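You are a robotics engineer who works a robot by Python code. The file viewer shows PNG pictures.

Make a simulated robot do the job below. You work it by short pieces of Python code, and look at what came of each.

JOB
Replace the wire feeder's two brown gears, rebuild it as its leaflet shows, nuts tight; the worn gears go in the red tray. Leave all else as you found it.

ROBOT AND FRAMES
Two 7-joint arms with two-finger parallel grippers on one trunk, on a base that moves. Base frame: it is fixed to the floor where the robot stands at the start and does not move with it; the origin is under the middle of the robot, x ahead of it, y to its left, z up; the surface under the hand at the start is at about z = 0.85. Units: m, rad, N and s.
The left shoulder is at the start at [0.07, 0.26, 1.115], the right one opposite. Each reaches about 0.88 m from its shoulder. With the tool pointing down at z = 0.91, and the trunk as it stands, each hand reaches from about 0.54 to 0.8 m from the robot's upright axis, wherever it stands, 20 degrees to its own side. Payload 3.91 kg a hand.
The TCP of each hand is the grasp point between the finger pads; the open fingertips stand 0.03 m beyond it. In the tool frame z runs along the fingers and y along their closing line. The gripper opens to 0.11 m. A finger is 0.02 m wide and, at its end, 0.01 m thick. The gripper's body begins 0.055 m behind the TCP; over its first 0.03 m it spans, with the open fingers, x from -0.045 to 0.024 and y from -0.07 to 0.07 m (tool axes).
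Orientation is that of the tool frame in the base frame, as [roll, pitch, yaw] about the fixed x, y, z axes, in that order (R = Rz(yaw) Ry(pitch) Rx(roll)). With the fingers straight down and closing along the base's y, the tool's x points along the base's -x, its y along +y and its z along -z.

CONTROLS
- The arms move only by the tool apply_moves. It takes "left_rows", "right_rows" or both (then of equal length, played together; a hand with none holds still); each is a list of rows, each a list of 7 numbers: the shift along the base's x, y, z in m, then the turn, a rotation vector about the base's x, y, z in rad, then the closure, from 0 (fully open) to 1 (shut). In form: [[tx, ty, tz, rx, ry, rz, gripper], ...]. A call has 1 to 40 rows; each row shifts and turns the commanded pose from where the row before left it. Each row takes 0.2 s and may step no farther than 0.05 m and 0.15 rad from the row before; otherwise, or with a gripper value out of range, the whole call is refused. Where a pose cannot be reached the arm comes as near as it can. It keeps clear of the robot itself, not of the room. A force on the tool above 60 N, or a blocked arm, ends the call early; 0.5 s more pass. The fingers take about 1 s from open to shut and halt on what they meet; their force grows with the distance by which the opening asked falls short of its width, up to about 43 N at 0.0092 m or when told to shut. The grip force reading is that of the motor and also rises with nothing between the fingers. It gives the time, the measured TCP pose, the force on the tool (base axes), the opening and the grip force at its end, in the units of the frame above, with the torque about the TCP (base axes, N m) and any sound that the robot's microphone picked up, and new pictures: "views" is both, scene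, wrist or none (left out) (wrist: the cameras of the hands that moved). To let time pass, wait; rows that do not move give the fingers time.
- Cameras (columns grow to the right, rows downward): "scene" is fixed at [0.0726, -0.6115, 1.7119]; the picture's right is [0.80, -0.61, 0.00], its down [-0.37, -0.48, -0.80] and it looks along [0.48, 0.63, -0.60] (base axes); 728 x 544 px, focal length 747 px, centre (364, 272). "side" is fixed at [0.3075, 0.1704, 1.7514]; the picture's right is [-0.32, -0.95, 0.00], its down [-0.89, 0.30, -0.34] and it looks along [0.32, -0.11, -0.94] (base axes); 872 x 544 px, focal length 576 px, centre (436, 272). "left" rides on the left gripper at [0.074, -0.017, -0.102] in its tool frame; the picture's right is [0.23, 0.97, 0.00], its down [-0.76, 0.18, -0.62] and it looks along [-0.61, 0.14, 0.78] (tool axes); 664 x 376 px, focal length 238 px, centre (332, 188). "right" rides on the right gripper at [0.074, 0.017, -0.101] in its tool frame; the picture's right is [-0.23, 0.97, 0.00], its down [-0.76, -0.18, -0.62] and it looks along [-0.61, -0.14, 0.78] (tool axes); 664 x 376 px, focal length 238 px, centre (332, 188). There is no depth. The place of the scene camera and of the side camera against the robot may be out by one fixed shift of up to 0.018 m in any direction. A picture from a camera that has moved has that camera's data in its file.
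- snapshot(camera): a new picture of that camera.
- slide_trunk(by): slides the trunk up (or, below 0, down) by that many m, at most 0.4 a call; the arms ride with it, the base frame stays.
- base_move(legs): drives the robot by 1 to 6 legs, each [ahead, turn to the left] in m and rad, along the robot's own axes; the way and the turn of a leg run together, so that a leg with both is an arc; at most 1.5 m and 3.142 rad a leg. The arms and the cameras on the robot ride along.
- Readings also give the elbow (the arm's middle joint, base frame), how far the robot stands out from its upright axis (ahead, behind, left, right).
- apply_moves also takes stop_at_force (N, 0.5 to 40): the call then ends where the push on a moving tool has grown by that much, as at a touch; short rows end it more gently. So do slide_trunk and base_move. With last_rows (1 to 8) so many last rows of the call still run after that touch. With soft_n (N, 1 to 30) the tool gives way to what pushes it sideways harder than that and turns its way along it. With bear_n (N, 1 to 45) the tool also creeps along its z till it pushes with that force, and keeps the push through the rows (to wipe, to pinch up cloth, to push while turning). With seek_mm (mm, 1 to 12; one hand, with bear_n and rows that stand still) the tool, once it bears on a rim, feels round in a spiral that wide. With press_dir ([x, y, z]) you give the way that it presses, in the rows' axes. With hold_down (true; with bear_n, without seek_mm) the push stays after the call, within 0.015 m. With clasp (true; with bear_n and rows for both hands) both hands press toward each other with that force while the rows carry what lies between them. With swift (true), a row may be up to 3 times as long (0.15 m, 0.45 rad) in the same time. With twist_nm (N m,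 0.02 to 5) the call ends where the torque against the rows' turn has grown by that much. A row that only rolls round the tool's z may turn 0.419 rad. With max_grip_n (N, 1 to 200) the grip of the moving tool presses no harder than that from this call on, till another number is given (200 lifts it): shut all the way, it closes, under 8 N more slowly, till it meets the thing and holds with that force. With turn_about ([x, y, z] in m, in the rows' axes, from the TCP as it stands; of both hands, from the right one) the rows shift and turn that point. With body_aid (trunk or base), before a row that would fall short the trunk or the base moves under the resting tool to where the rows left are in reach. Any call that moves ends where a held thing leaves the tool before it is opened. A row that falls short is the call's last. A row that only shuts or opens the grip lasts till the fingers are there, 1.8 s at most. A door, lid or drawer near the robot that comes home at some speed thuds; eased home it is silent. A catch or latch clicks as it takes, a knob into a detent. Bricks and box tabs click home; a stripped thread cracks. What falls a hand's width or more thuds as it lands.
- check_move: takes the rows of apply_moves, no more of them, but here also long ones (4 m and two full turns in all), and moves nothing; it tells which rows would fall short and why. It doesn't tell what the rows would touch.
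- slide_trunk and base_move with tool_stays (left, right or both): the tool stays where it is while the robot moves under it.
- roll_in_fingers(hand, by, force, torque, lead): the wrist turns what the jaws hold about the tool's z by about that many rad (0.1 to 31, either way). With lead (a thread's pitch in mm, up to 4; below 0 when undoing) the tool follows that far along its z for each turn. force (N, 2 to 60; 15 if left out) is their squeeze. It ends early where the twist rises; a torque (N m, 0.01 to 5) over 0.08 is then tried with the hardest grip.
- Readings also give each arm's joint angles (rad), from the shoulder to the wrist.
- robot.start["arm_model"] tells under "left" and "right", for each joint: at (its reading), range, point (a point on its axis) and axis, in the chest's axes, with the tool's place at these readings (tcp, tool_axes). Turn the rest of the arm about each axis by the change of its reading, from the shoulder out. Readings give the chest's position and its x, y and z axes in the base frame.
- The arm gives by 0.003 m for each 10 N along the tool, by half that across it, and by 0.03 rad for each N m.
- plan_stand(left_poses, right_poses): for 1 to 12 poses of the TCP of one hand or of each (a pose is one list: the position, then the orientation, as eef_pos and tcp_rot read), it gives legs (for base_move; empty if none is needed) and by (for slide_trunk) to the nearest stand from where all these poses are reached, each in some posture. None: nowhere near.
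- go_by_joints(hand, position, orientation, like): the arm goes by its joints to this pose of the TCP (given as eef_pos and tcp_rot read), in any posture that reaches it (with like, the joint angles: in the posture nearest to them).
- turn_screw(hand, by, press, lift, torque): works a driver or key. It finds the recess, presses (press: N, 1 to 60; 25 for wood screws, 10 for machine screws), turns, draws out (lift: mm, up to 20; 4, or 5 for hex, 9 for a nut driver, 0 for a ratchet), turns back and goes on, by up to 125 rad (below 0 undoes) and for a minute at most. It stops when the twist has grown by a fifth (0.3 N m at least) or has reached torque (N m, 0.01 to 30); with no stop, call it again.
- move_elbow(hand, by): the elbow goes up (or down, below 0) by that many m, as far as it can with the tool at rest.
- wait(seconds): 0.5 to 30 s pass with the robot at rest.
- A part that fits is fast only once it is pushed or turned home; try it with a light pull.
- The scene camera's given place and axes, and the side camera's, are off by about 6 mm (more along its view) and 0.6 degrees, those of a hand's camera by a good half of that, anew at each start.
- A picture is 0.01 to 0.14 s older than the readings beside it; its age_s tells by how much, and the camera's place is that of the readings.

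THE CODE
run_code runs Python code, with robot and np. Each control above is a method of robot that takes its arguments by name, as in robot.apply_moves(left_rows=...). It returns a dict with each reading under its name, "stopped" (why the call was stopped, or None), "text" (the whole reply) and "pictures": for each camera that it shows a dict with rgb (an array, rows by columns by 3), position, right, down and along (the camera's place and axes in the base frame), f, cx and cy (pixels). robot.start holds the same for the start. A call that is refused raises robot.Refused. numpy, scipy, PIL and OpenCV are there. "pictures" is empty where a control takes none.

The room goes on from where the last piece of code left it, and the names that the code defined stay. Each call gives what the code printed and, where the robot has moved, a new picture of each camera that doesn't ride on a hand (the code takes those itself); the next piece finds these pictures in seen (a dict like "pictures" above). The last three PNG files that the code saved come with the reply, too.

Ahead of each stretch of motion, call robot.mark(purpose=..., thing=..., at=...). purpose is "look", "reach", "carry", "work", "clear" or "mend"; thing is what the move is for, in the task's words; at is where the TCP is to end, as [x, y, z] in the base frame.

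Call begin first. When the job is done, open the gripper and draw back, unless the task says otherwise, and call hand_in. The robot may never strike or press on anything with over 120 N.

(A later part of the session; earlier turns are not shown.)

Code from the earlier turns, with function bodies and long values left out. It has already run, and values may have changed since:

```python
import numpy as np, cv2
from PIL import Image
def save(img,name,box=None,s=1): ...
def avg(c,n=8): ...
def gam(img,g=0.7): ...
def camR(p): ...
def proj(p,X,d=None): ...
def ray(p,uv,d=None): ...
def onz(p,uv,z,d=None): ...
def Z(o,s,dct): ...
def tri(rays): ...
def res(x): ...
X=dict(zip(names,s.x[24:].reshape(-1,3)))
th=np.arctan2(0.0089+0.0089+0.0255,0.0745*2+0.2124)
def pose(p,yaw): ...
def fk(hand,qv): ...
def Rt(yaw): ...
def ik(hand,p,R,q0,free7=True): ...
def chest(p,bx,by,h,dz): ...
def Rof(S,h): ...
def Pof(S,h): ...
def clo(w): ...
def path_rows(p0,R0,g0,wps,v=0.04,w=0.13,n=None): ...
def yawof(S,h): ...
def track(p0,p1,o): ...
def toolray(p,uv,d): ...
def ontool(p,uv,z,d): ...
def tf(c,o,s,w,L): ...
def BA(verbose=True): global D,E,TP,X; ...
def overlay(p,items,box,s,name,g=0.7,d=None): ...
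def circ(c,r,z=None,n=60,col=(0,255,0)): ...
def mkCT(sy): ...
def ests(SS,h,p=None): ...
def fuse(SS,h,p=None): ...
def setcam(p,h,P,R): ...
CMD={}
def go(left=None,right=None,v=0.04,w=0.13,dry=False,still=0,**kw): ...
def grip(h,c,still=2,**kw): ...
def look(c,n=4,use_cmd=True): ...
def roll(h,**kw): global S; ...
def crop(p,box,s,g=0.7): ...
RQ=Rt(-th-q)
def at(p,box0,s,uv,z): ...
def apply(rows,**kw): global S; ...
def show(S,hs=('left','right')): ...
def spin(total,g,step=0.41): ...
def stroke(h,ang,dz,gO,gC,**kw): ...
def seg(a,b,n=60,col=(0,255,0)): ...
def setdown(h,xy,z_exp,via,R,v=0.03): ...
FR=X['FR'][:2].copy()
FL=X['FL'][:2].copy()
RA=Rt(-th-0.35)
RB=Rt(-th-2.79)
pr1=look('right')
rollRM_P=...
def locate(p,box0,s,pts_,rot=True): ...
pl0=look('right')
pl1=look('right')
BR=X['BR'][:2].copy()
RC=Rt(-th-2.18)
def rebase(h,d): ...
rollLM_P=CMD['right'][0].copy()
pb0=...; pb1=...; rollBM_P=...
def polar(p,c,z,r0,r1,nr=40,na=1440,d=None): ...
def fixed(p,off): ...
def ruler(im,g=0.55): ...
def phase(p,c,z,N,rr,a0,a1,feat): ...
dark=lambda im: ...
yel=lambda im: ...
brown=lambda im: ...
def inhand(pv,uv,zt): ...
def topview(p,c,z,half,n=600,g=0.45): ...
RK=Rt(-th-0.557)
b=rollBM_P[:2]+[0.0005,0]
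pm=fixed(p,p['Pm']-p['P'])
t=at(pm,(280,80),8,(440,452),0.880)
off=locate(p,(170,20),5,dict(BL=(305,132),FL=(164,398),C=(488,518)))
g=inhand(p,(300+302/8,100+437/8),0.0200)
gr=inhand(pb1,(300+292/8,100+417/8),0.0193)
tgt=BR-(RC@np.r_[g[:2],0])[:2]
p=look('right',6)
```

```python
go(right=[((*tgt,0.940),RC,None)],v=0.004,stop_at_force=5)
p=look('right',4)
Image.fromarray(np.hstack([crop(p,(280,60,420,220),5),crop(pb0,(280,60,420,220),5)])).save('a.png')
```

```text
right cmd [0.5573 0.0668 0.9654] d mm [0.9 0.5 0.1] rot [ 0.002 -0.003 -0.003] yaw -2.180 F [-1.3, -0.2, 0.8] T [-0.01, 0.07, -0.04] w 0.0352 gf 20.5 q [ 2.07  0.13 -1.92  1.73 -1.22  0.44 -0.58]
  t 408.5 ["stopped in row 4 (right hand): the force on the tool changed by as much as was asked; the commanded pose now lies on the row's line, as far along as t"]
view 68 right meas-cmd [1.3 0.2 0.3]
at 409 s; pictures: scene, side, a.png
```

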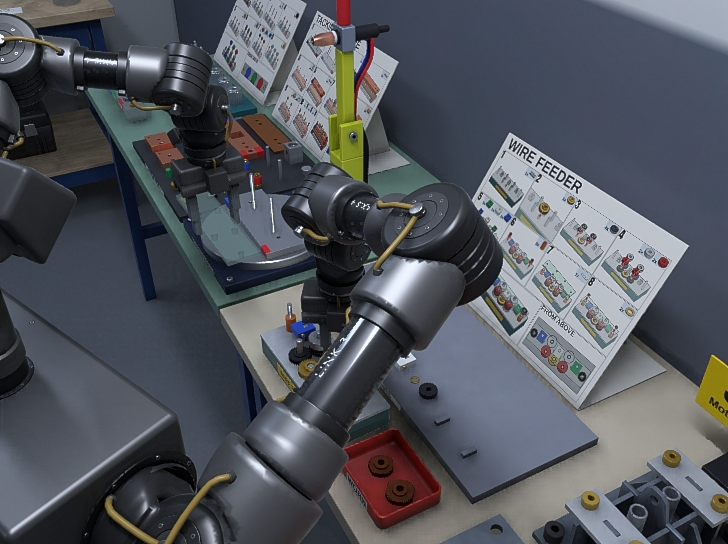

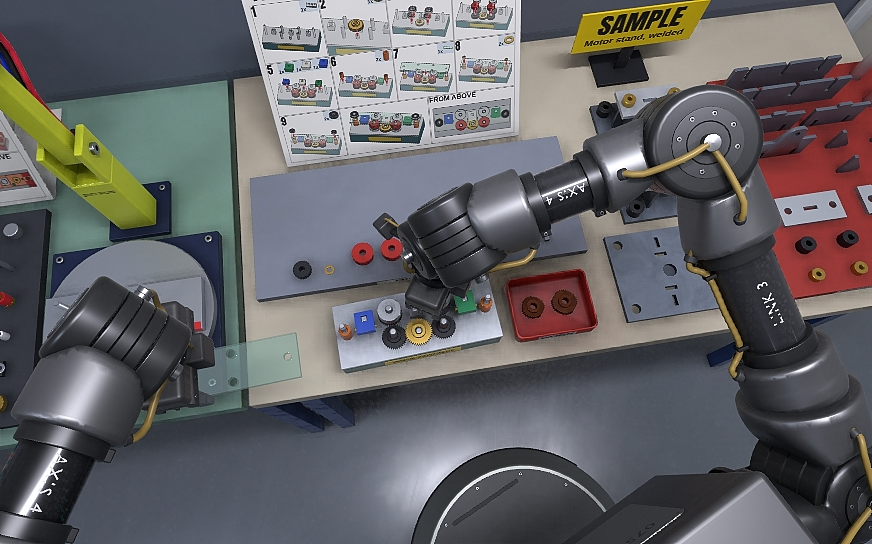

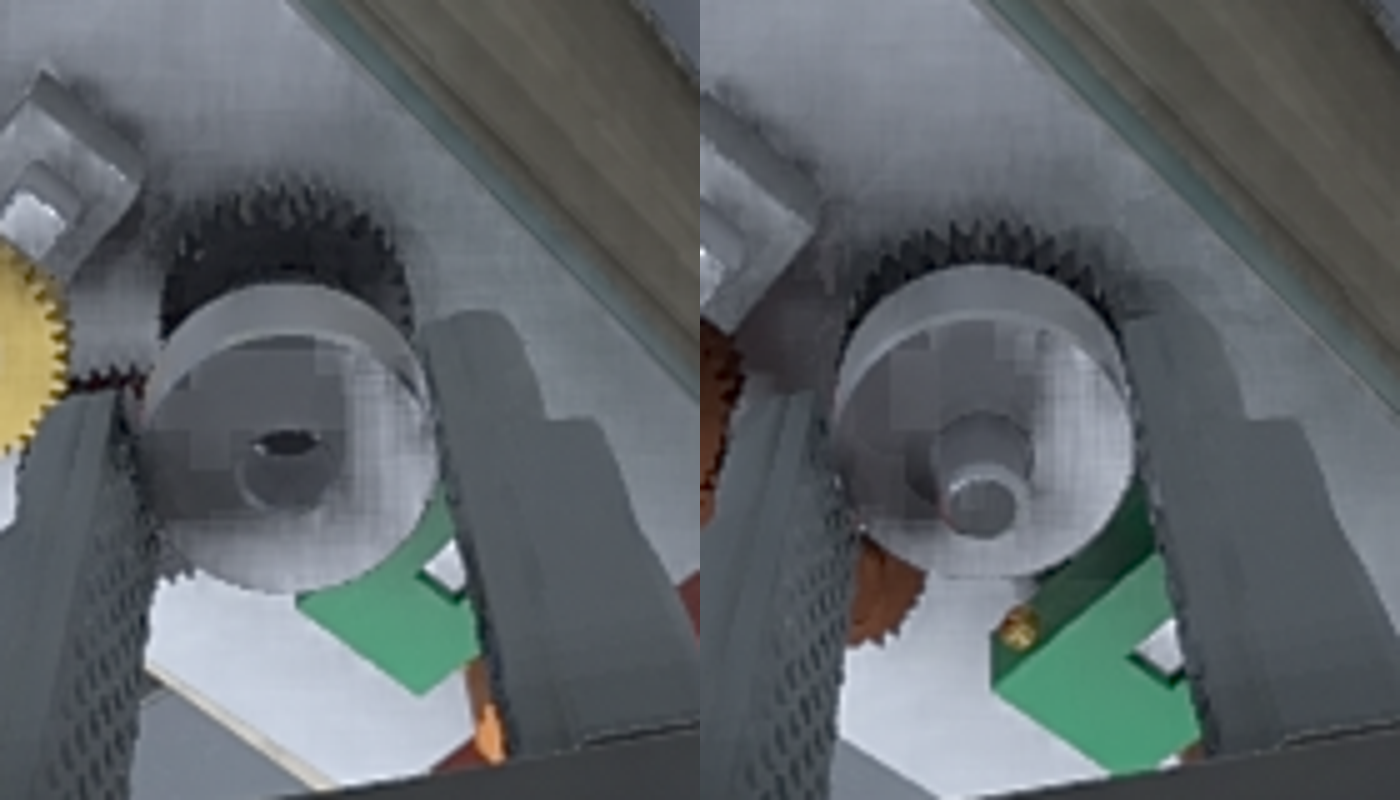

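```python
tgt=tgt+[-0.0009,-0.0003]
go(right=[((*tgt,0.9653),RC,None),((*tgt,0.940),RC,None)],v=0.003,stop_at_force=6)
p=look('right',4)
Image.fromarray(np.hstack([crop(p,(280,60,420,220),5),crop(pb0,(280,60,420,220),5)])).save('a.png')
```

```text
right cmd [0.5564 0.0665 0.9432] d mm [ 1.7 -0.   0. ] rot [ 0.001 -0.004 -0.004] yaw -2.180 F [-0.7, -1.1, 0.9] T [0.0, 0.02, 0.01] w 0.0352 gf 20.9 q [ 2.02  0.13 -1.93  1.74 -1.2   0.39 -0.57]
  t 411.2 ["stopped in row 10 (right hand): the force on the tool changed by as much as was asked; the commanded pose now lies on the row's line, as far along as "]
view 69 right meas-cmd [2.2 0.2 0.1]
at 411 s; pictures: scene, side, a.png
```

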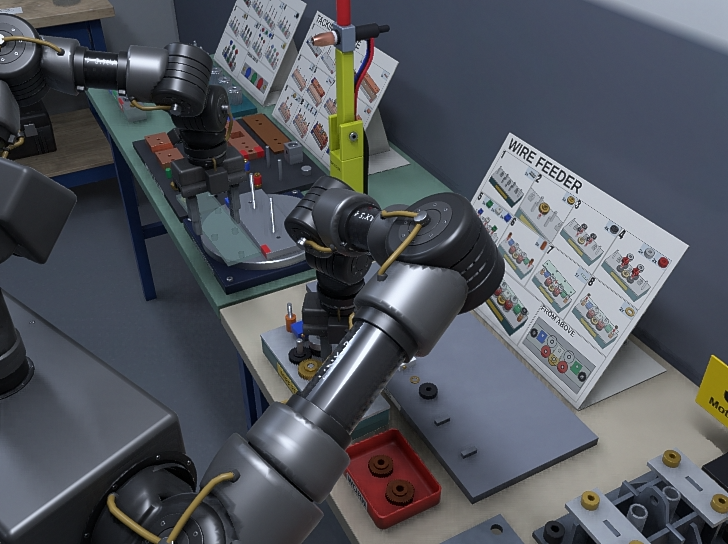

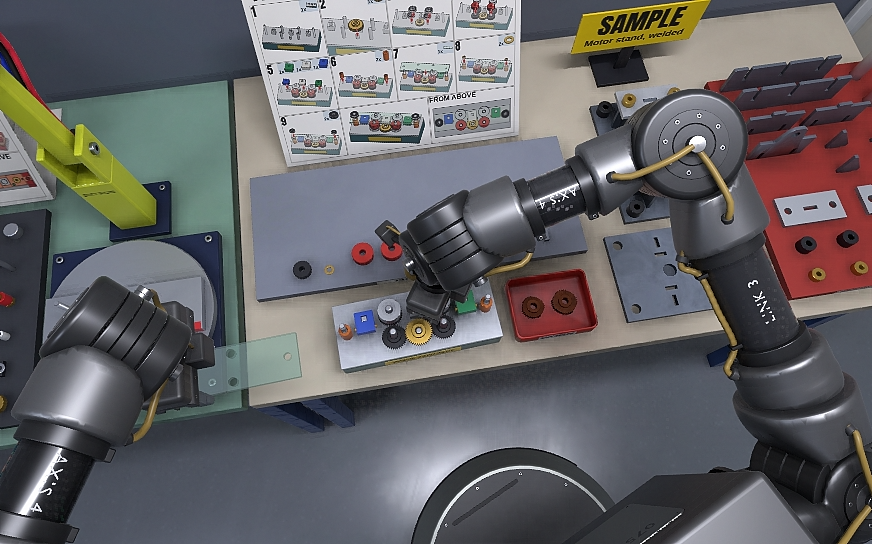

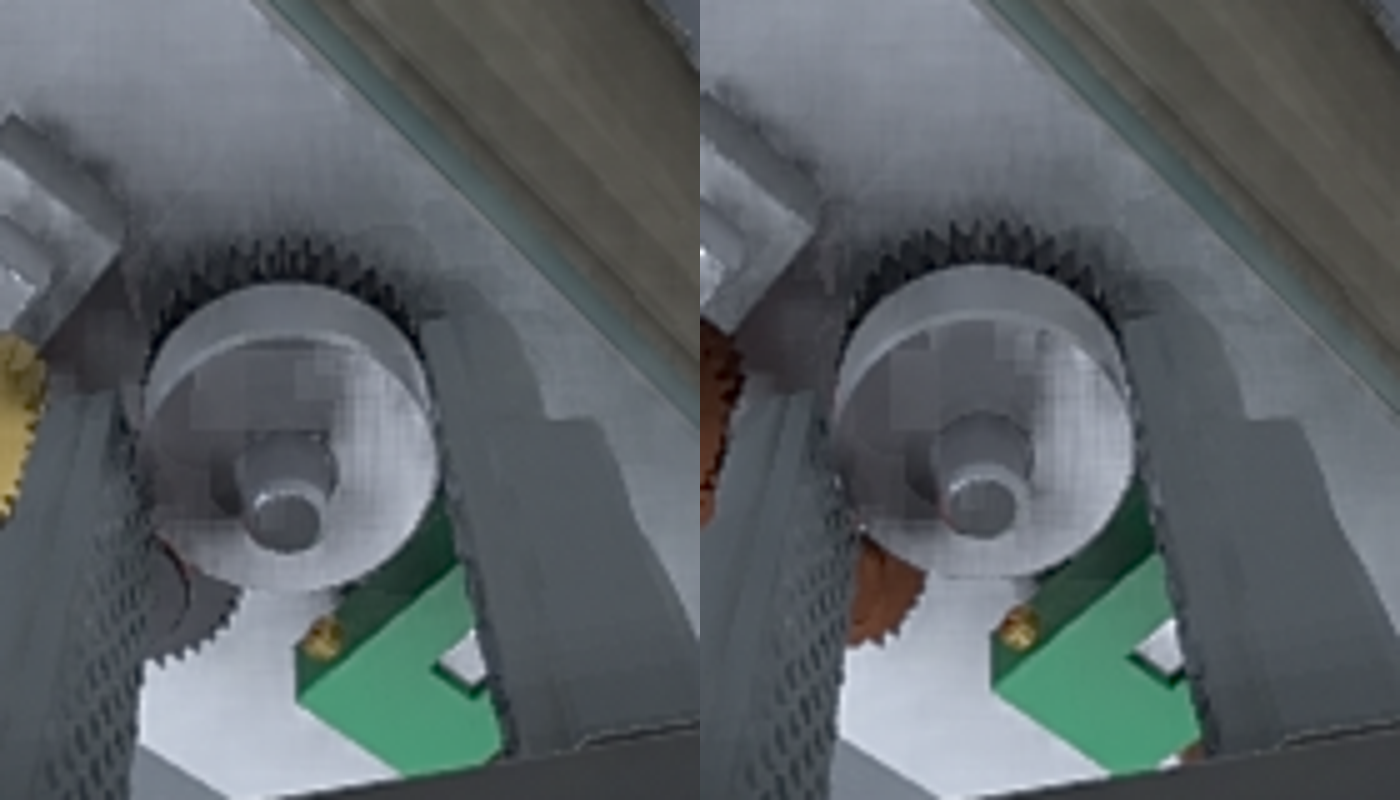

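```python
rebase('right',(0.0015,0,0));c=CMD['right'][0][:2].copy()
robot.mark(purpose="clear",thing="grey back right roller",at=[c[0],c[1],0.97])
grip('right',clo(0.045),still=0)
robot.mark(purpose="reach",thing="left red roller",at=list(rollLM_P))
b=rollLM_P[:2]+[0.0003,0.0003]
go(right=[((*c,0.972),RC,None),((0.585,0.085,0.986),Rt(-th-2.05),None),((0.665,0.14,0.968),Rt(-th-1.68),None),((*b,0.935),RQ,None),((*b,0.915),RQ,None)],v=0.03,still=2)
p=look('right')
overlay(p,[circ(b,0.0175,0.880),circ(b,0.005,0.880)],(280,80,400,190),8,'b.png',g=0.7)
```

```text
right cmd [0.5579 0.0665 0.9432] d mm [ 0.5  0.1 -0.1] rot [ 0.001 -0.003 -0.004] yaw -2.180 F [-0.27, 0.12, -0.03] T [-0.01, 0.0, 0.03] w 0.045 gf 0.1 q [ 2.02  0.13 -1.93  1.74 -1.2   0.39 -0.57]
  t 411.9 []
right cmd [0.6863 0.1534 0.915 ] d mm [ 1.1  0.5 -0.6] rot [-0.    -0.     0.004] yaw -1.571 F [-0.16, 0.21, 0.05] T [-0.04, 0.0, 0.0] w 0.045 gf 0.0 q [ 1.91 -0.3  -2.43  0.79 -1.02  0.88 -1.58]
  t 414.3 []
view 70 right meas-cmd [ 1.8  0.5 -0.3]
at 414 s; pictures: scene, side, b.png
```

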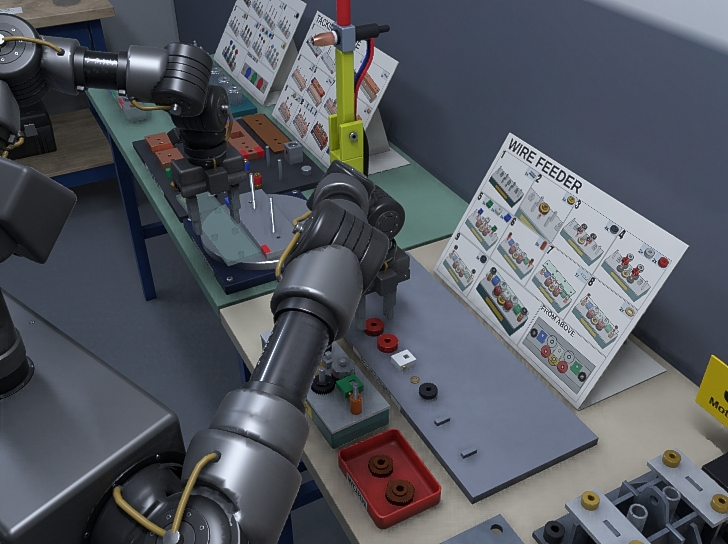

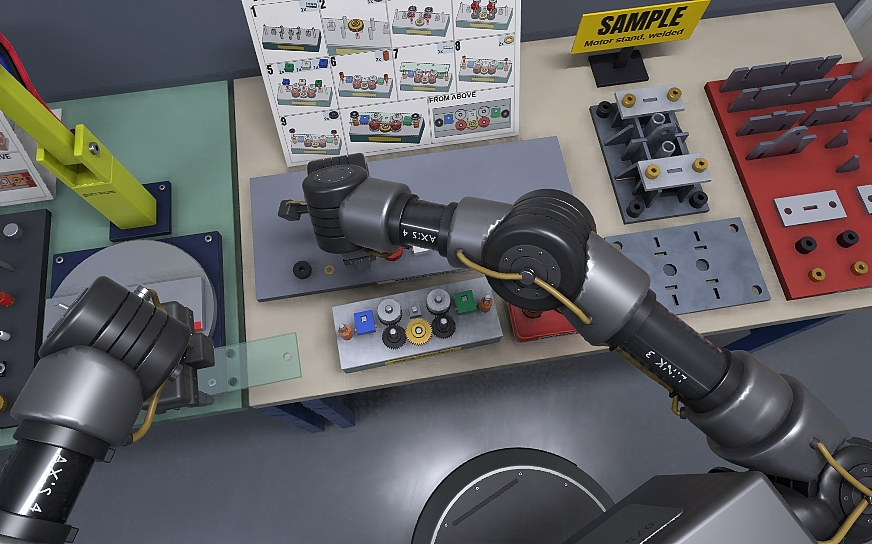

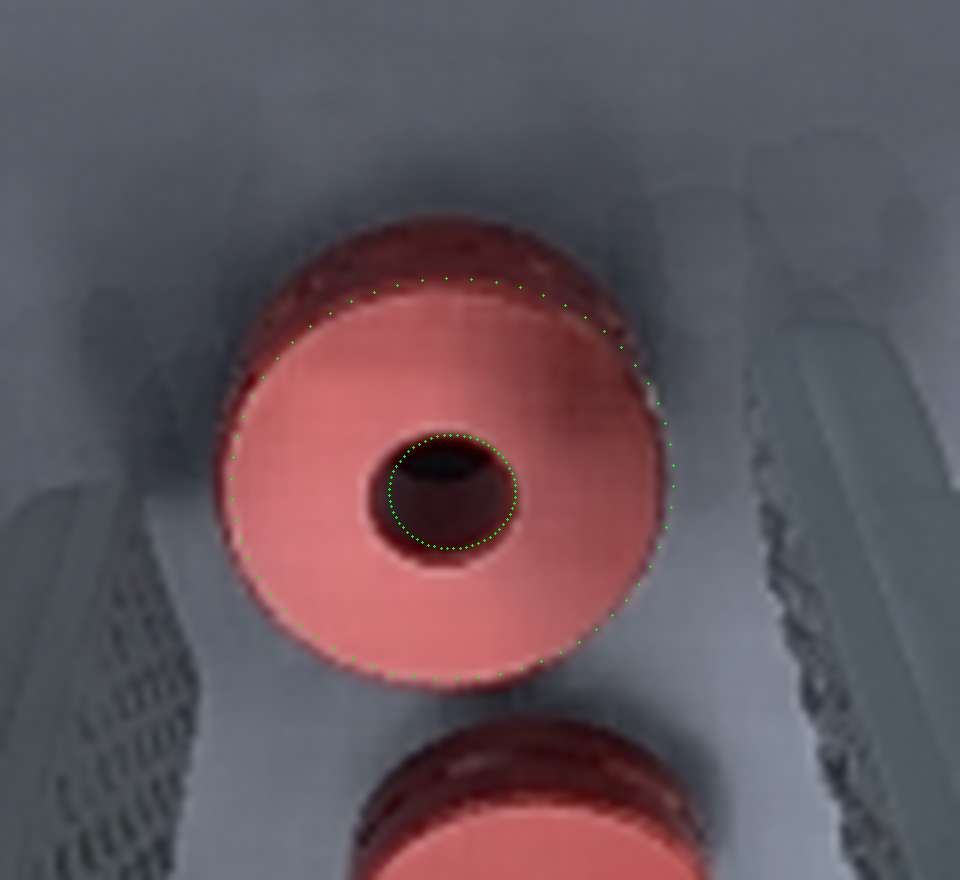

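```python
t=at(p,(280,80),8,(444,500),0.8803);print(t)
go(right=[((*t[:2],0.8995),RQ,None)],v=0.012,still=1)
grip('right',1.0,max_grip_n=20)
pb=look('right',4);zgrip=pb['Pm'][2]
robot.mark(purpose="carry",thing="left red roller",at=[FL[0],FL[1],0.943])
go(right=[((*t[:2],0.93),RQ,None),((0.655,0.151,0.974),Rt(-th-1.85),None),((0.56,0.147,0.988),Rt(-th-2.6),None),((*FL,0.984),RB,None),((*FL,0.972),RB,None)],v=0.03,still=3)
p=look('right',6)
Image.fromarray(np.hstack([crop(p,(300,100,380,195),8,0.7),crop(pl1,(300,100,380,195),8,0.7)])).save('a.png')
overlay(p,[circ(X[k],0.003) for k in('FL','BL','FR','BR','C')],(250,20,520,220),5,'b.png',g=0.6)
overlay(pl1,[circ(X[k],0.003) for k in('FL','BL','FR','BR','C')],(250,20,520,220),5,'c.png',g=0.6)
```

```text
[0.6855 0.1532 0.8803]
right cmd [0.6855 0.1532 0.8995] d mm [ 0.7  0.2 -0.1] rot [-0.002  0.001  0.002] yaw -1.571 F [-0.5, -0.2, -0.1] T [-0.02, -0.02, 0.01] w 0.045 gf 0.0 q [ 1.88 -0.3  -2.42  0.8  -1.01  0.84 -1.57]
  t 415.4 []
right cmd [0.6855 0.1532 0.8995] d mm [ 0.4  0.1 -0.1] rot [-0.002  0.     0.   ] yaw -1.571 F [-0.18, -0.28, 0.58] T [0.01, 0.01, 0.01] w 0.0348 gf 16.7 q [ 1.88 -0.3  -2.42  0.8  -1.01  0.84 -1.57]
  t 416.9 []
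view 71 right meas-cmd [0.8 0.8 0.4]
right cmd [0.5299 0.1458 0.972 ] d mm [-0.2 -1.3 -0.4] rot [-0.004  0.001 -0.001] yaw -2.790 F [0.36, 0.08, -1.26] T [0.02, -0.01, -0.02] w 0.0348 gf 17.0 q [ 2.08 -0.08 -1.9   1.56 -1.2   0.52  0.09]
  t 420.2 []
view 72 right meas-cmd [ 0.1 -1.1 -0.4]
at 420 s; pictures: scene, side, a.png, b.png, c.png
```

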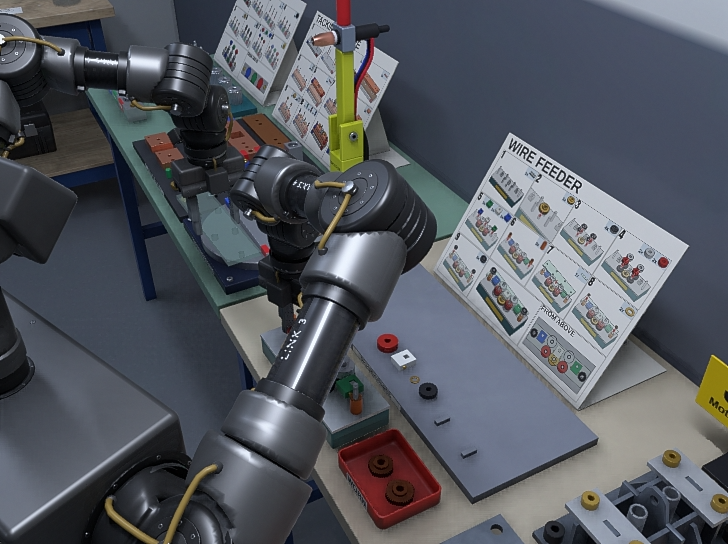

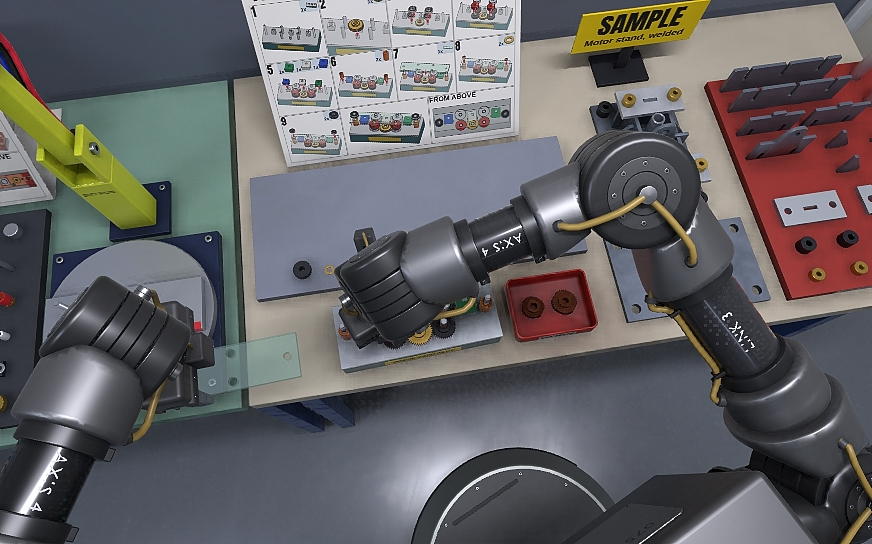

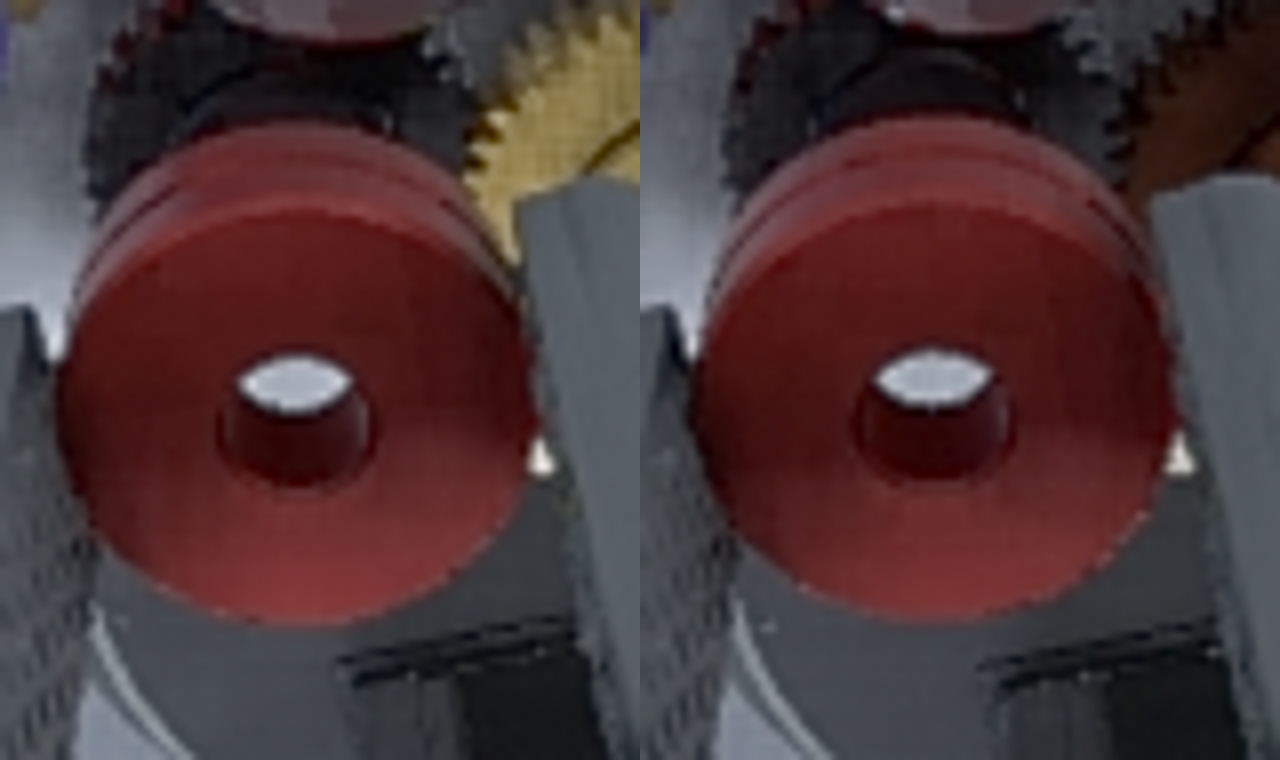

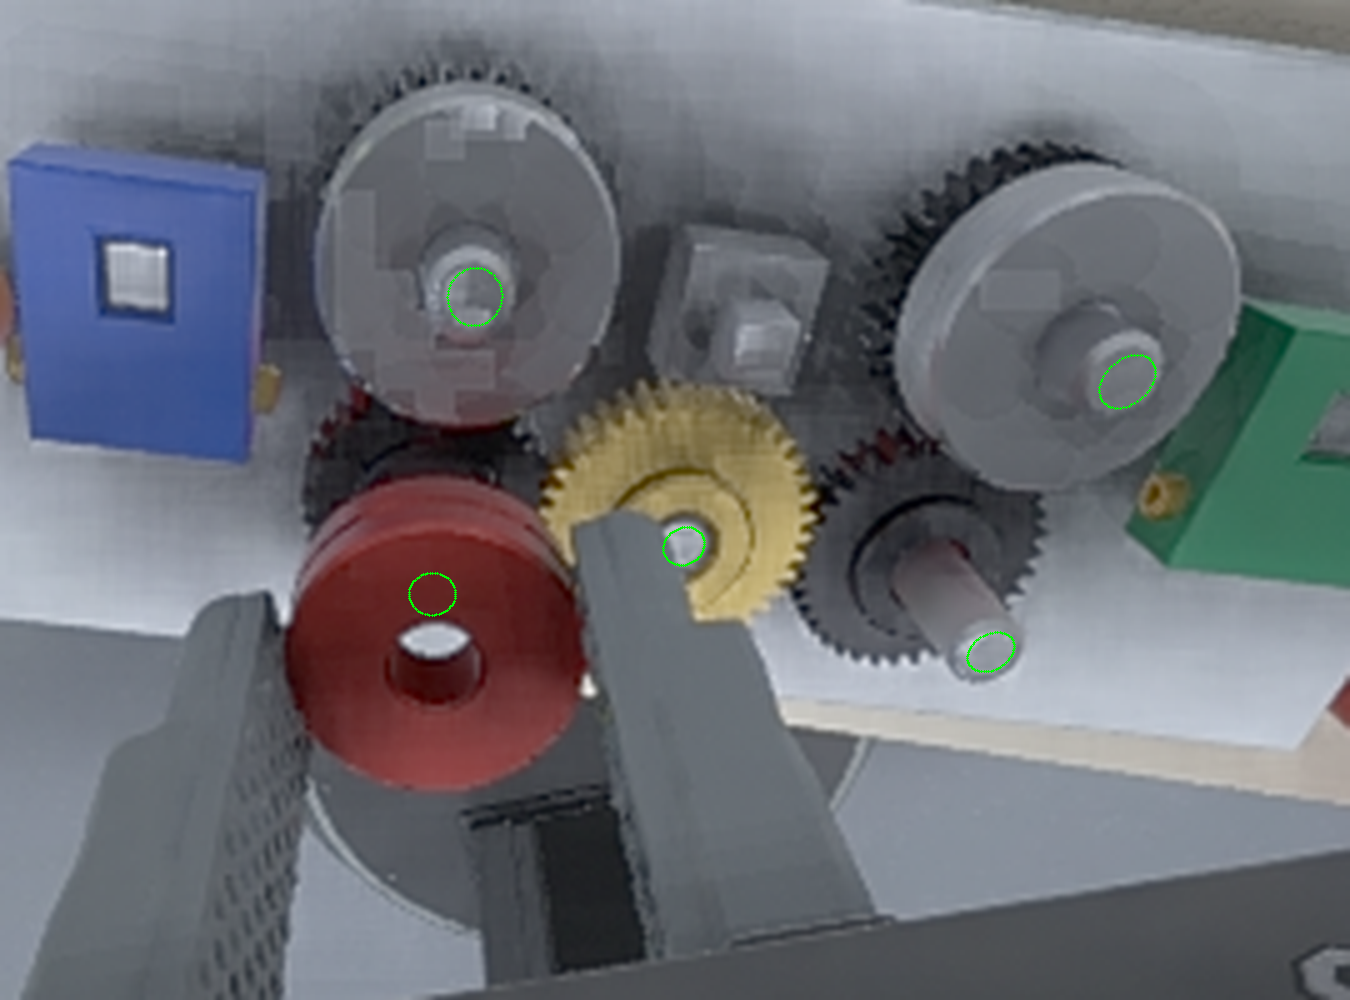

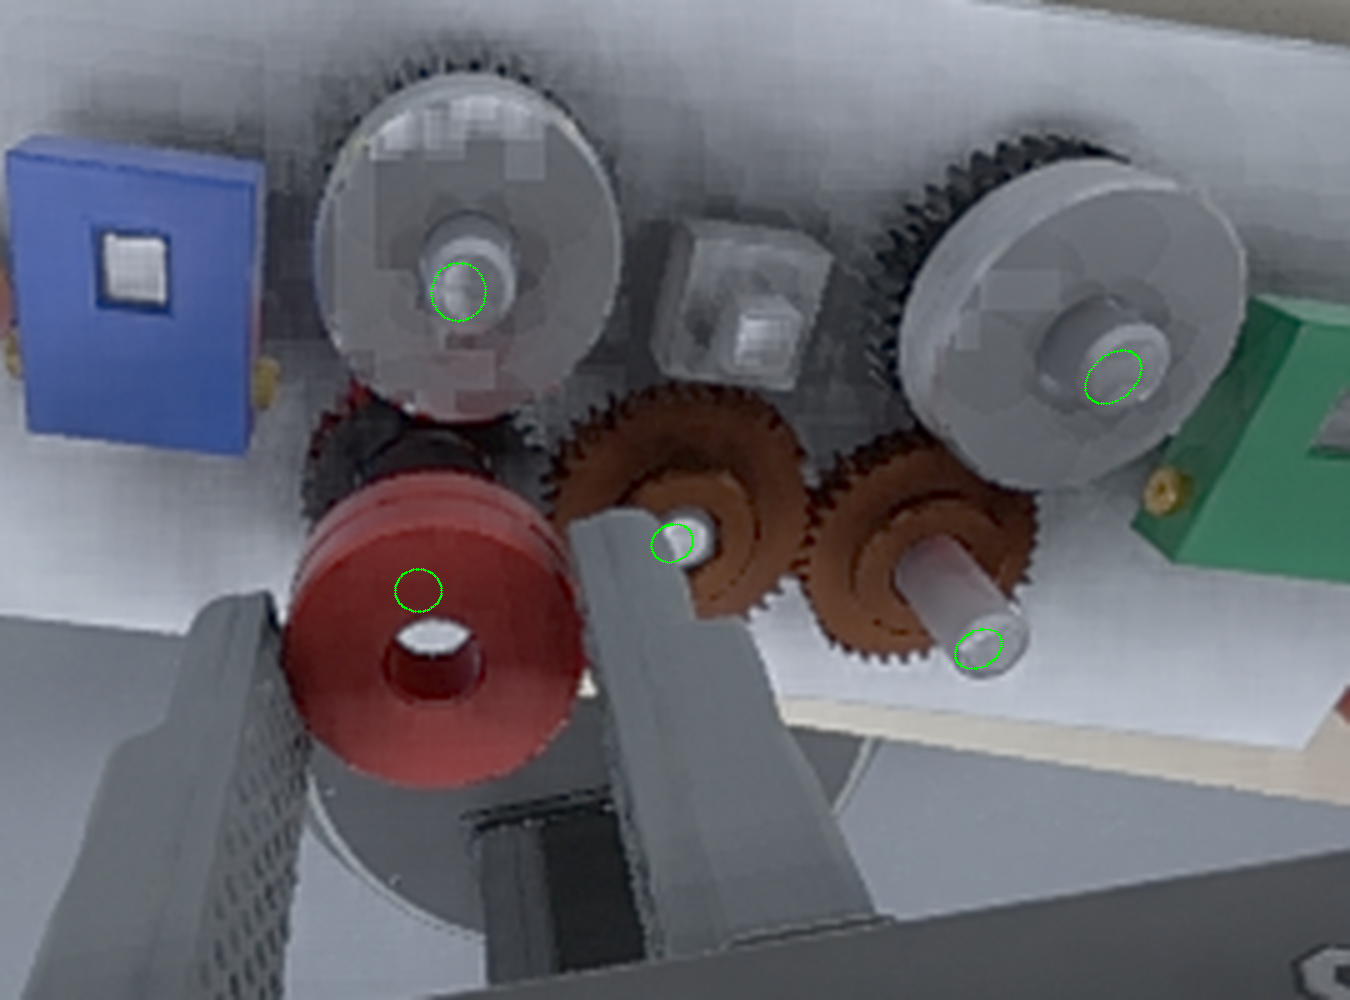

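```python
off=locate(p,(250,20),5,dict(BL=(472,293),FR=(987,652),C=(685,545),BR=(1126,377)))
g=inhand(p,(300+296/8,100+425/8),0.0194);print(g)
rebase('right',off)
tgt=FL-(RB@np.r_[g[:2]-[0.0003,0],0])[:2];print(tgt)
go(right=[((*tgt,0.970),RB,None),((*tgt,0.940),RB,None)],v=0.003,stop_at_force=6)
p=look('right',4)
Image.fromarray(np.hstack([crop(p,(280,60,420,220),5),crop(pl0,(280,60,420,220),5)])).save('a.png')
```

```text
offset mm [-0.39 -0.22 -0.39] meas said [ 0.09 -1.07 -0.38] rot [ 0.0004 -0.0001  0.0004] res px [-0.   0.3  0.5 -0.4 -0.7 -0.1  0.   0.3]
[0.0007 0.0003 0.0194]
[0.5295 0.146 ]
right cmd [0.5295 0.146  0.9426] d mm [ 0.6 -0.3 -0.1] rot [ 0.001 -0.005 -0.001] yaw -2.790 F [-0.8, -0.4, 0.8] T [-0.02, 0.0, 0.03] w 0.0344 gf 20.8 q [ 2.03 -0.08 -1.92  1.58 -1.18  0.45  0.1 ]
  t 423.4 ["stopped in row 12 (right hand): the force on the tool changed by as much as was asked; the commanded pose now lies on the row's line, as far along as "]
view 73 right meas-cmd [0.9 0.2 0. ]
at 423 s; pictures: scene, side, a.png
```

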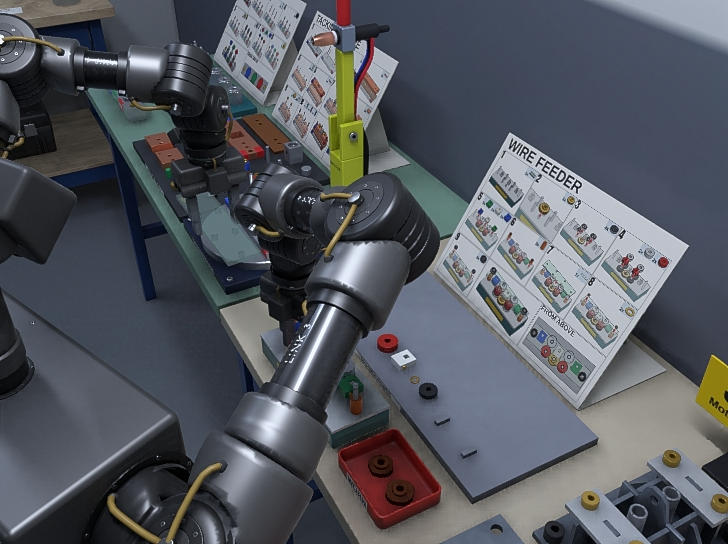

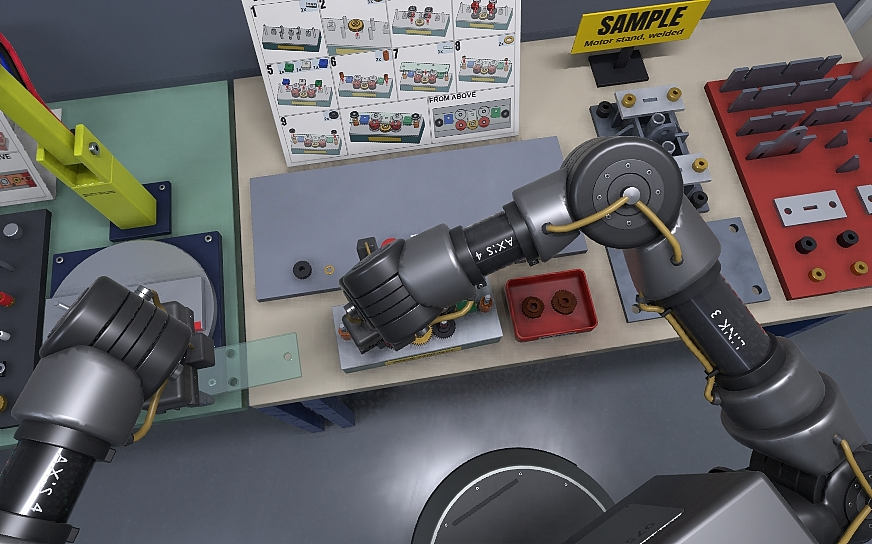

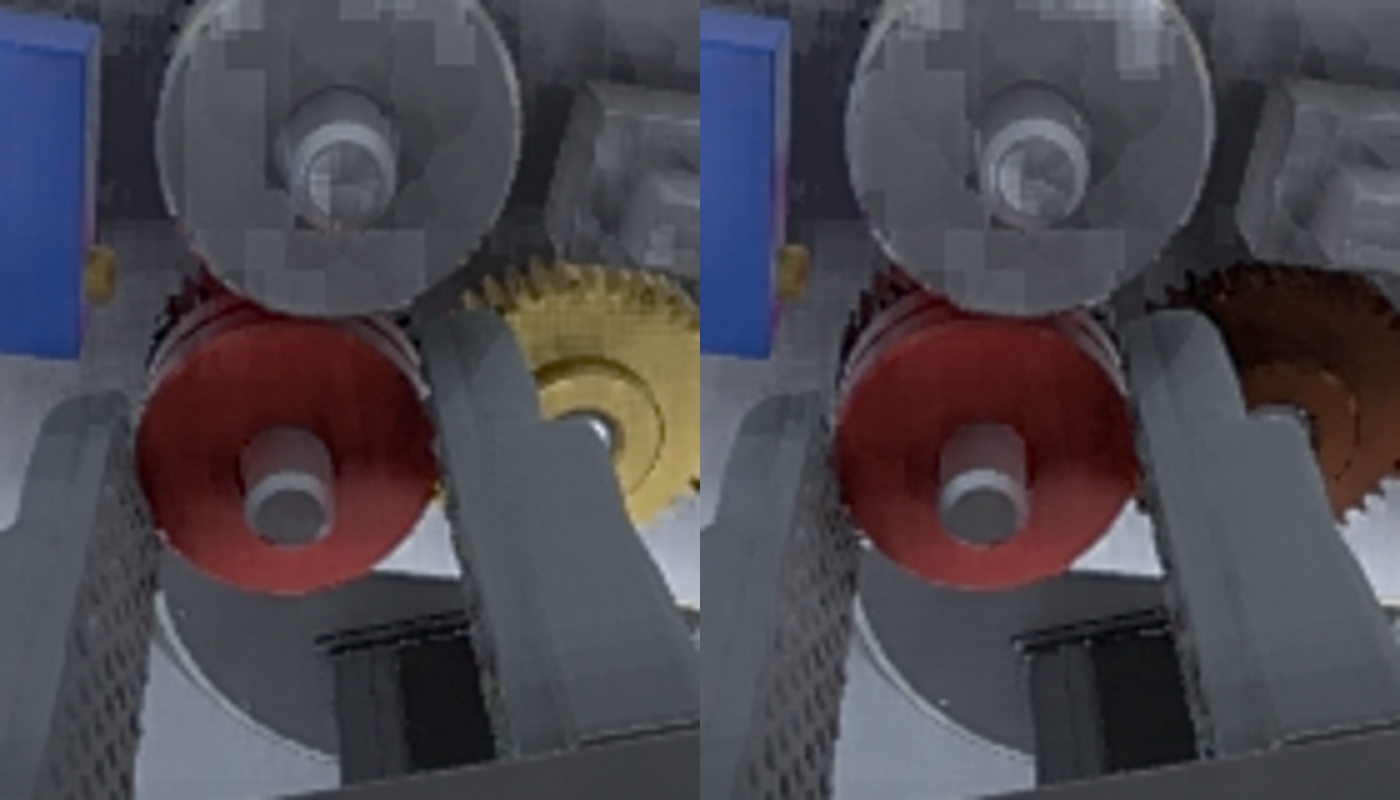

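```python
c=CMD['right'][0][:2].copy()
robot.mark(purpose="clear",thing="left red roller",at=[c[0],c[1],0.97])
grip('right',clo(0.045),still=0)
robot.mark(purpose="reach",thing="right red roller",at=list(rollRM_P))
b=rollRM_P[:2]+[0.0003,0.0009]
go(right=[((*c,0.972),RB,None),((0.56,0.137,0.986),Rt(-th-2.55),None),((0.655,0.112,0.97),Rt(-th-1.8),None),((*b,0.935),RQ,None),((*b,0.915),RQ,None)],v=0.03,still=2)
p=look('right')
overlay(p,[circ(b,0.0175,0.8803),circ(b,0.005,0.8803)],(280,80,400,190),8,'b.png',g=0.7)
```

```text
right cmd [0.5295 0.146  0.9426] d mm [ 1.1  0.1 -0. ] rot [ 0.002 -0.004 -0.001] yaw -2.790 F [-0.06, -0.59, 0.01] T [0.0, 0.03, 0.01] w 0.0453 gf 0.1 q [ 2.03 -0.08 -1.92  1.57 -1.18  0.45  0.1 ]
  t 424.1 []
right cmd [0.6783 0.1059 0.915 ] d mm [ 0.2  1.2 -0.8] rot [0.    0.003 0.001] yaw -1.571 F [0.36, -0.32, -0.56] T [0.02, -0.01, -0.03] w 0.0453 gf 0.1 q [ 1.95 -0.12 -2.27  1.07 -1.07  0.68 -1.56]
  t 427.2 []
view 74 right meas-cmd [ 0.9  1.  -0.6]
at 427 s; pictures: scene, side, b.png
```

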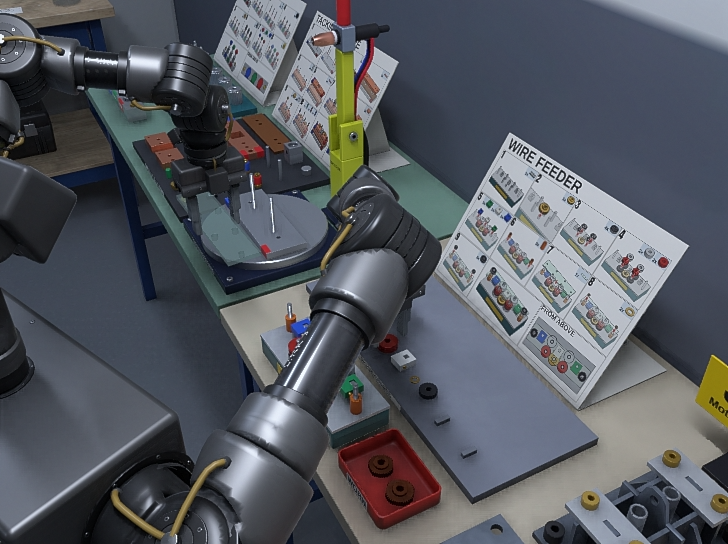

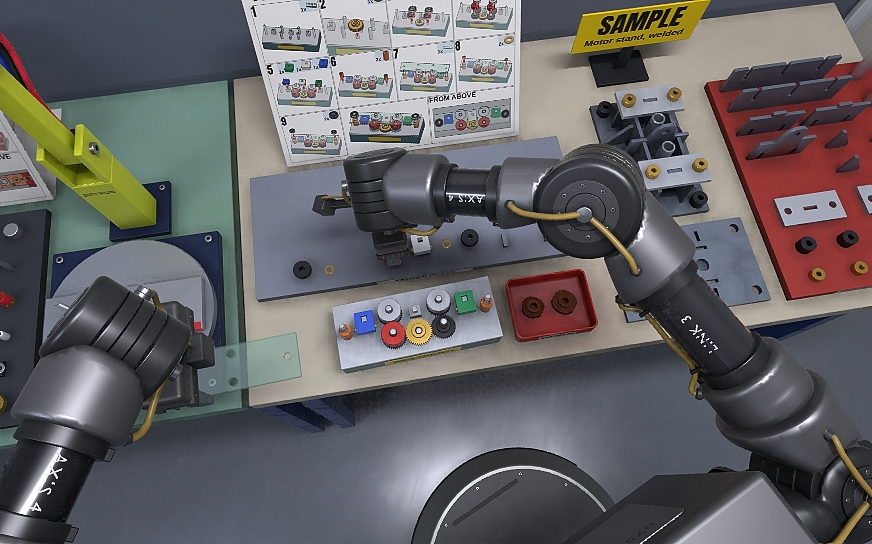

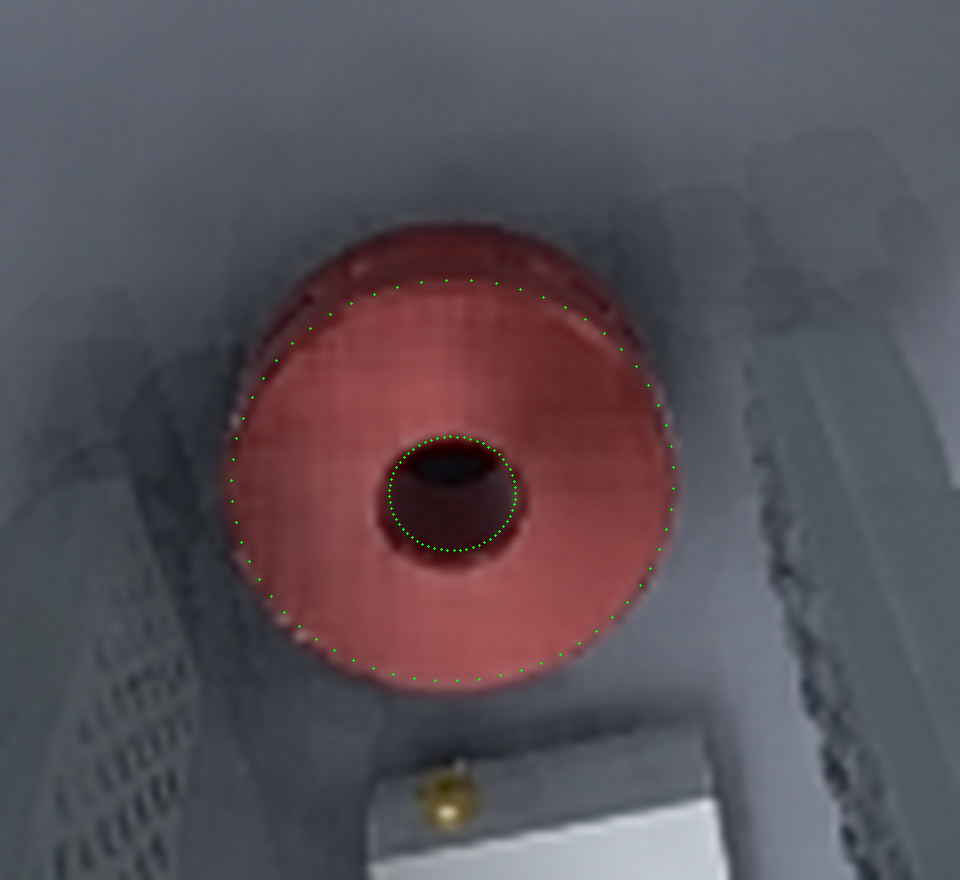

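```python
t=at(p,(280,80),8,(451,503),0.8803);print(t)
go(right=[((*t[:2],0.8998),RQ,None)],v=0.012,still=1)
grip('right',1.0,max_grip_n=20)
pb=look('right',4);zgrip=pb['Pm'][2]
robot.mark(purpose="carry",thing="right red roller",at=[FR[0],FR[1],0.943])
go(right=[((*t[:2],0.93),RQ,None),((0.648,0.098,0.974),Rt(-th-1.3),None),((0.552,0.077,0.988),Rt(-th-0.55),None),((*FR,0.984),RA,None),((*FR,0.972),RA,None)],v=0.03,still=3)
p=look('right',6)
Image.fromarray(np.hstack([crop(p,(300,100,380,195),8,0.7),crop(pr1,(300,100,380,195),8,0.7)])).save('a.png')
overlay(p,[circ(X[k],0.003) for k in('FL','BL','FR','BR','C')],(260,30,500,210),5,'b.png',g=0.6)
```

```text
[0.678  0.1053 0.8803]
right cmd [0.678  0.1053 0.8998] d mm [ 0.3  1.7 -0.7] rot [0.    0.003 0.   ] yaw -1.571 F [-0.2, -0.4, 0.3] T [-0.02, -0.03, -0.02] w 0.0453 gf 0.1 q [ 1.92 -0.11 -2.27  1.08 -1.05  0.65 -1.54]
  t 428.2 []
right cmd [0.678  0.1053 0.8998] d mm [ 0.7  1.4 -0.6] rot [-0.     0.003 -0.   ] yaw -1.571 F [-0.08, 0.17, 0.35] T [-0.02, -0.01, 0.03] w 0.0349 gf 20.7 q [ 1.92 -0.11 -2.27  1.08 -1.05  0.65 -1.55]
  t 430.2 []
view 75 right meas-cmd [ 0.6  1.3 -0.5]
right cmd [0.5213 0.0706 0.972 ] d mm [ 0.3 -1.  -0.6] rot [-0.003  0.001 -0.006] yaw -0.350 F [0.23, -0.1, -1.42] T [0.0, -0.01, -0.06] w 0.0349 gf 21.2 q [ 2.26  0.05 -2.13  1.88 -0.88  0.52 -2.19]
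  t 433.3 []
view 76 right meas-cmd [ 0.2 -1.1  0.1]
at 433 s; pictures: scene, side, a.png, b.png
```

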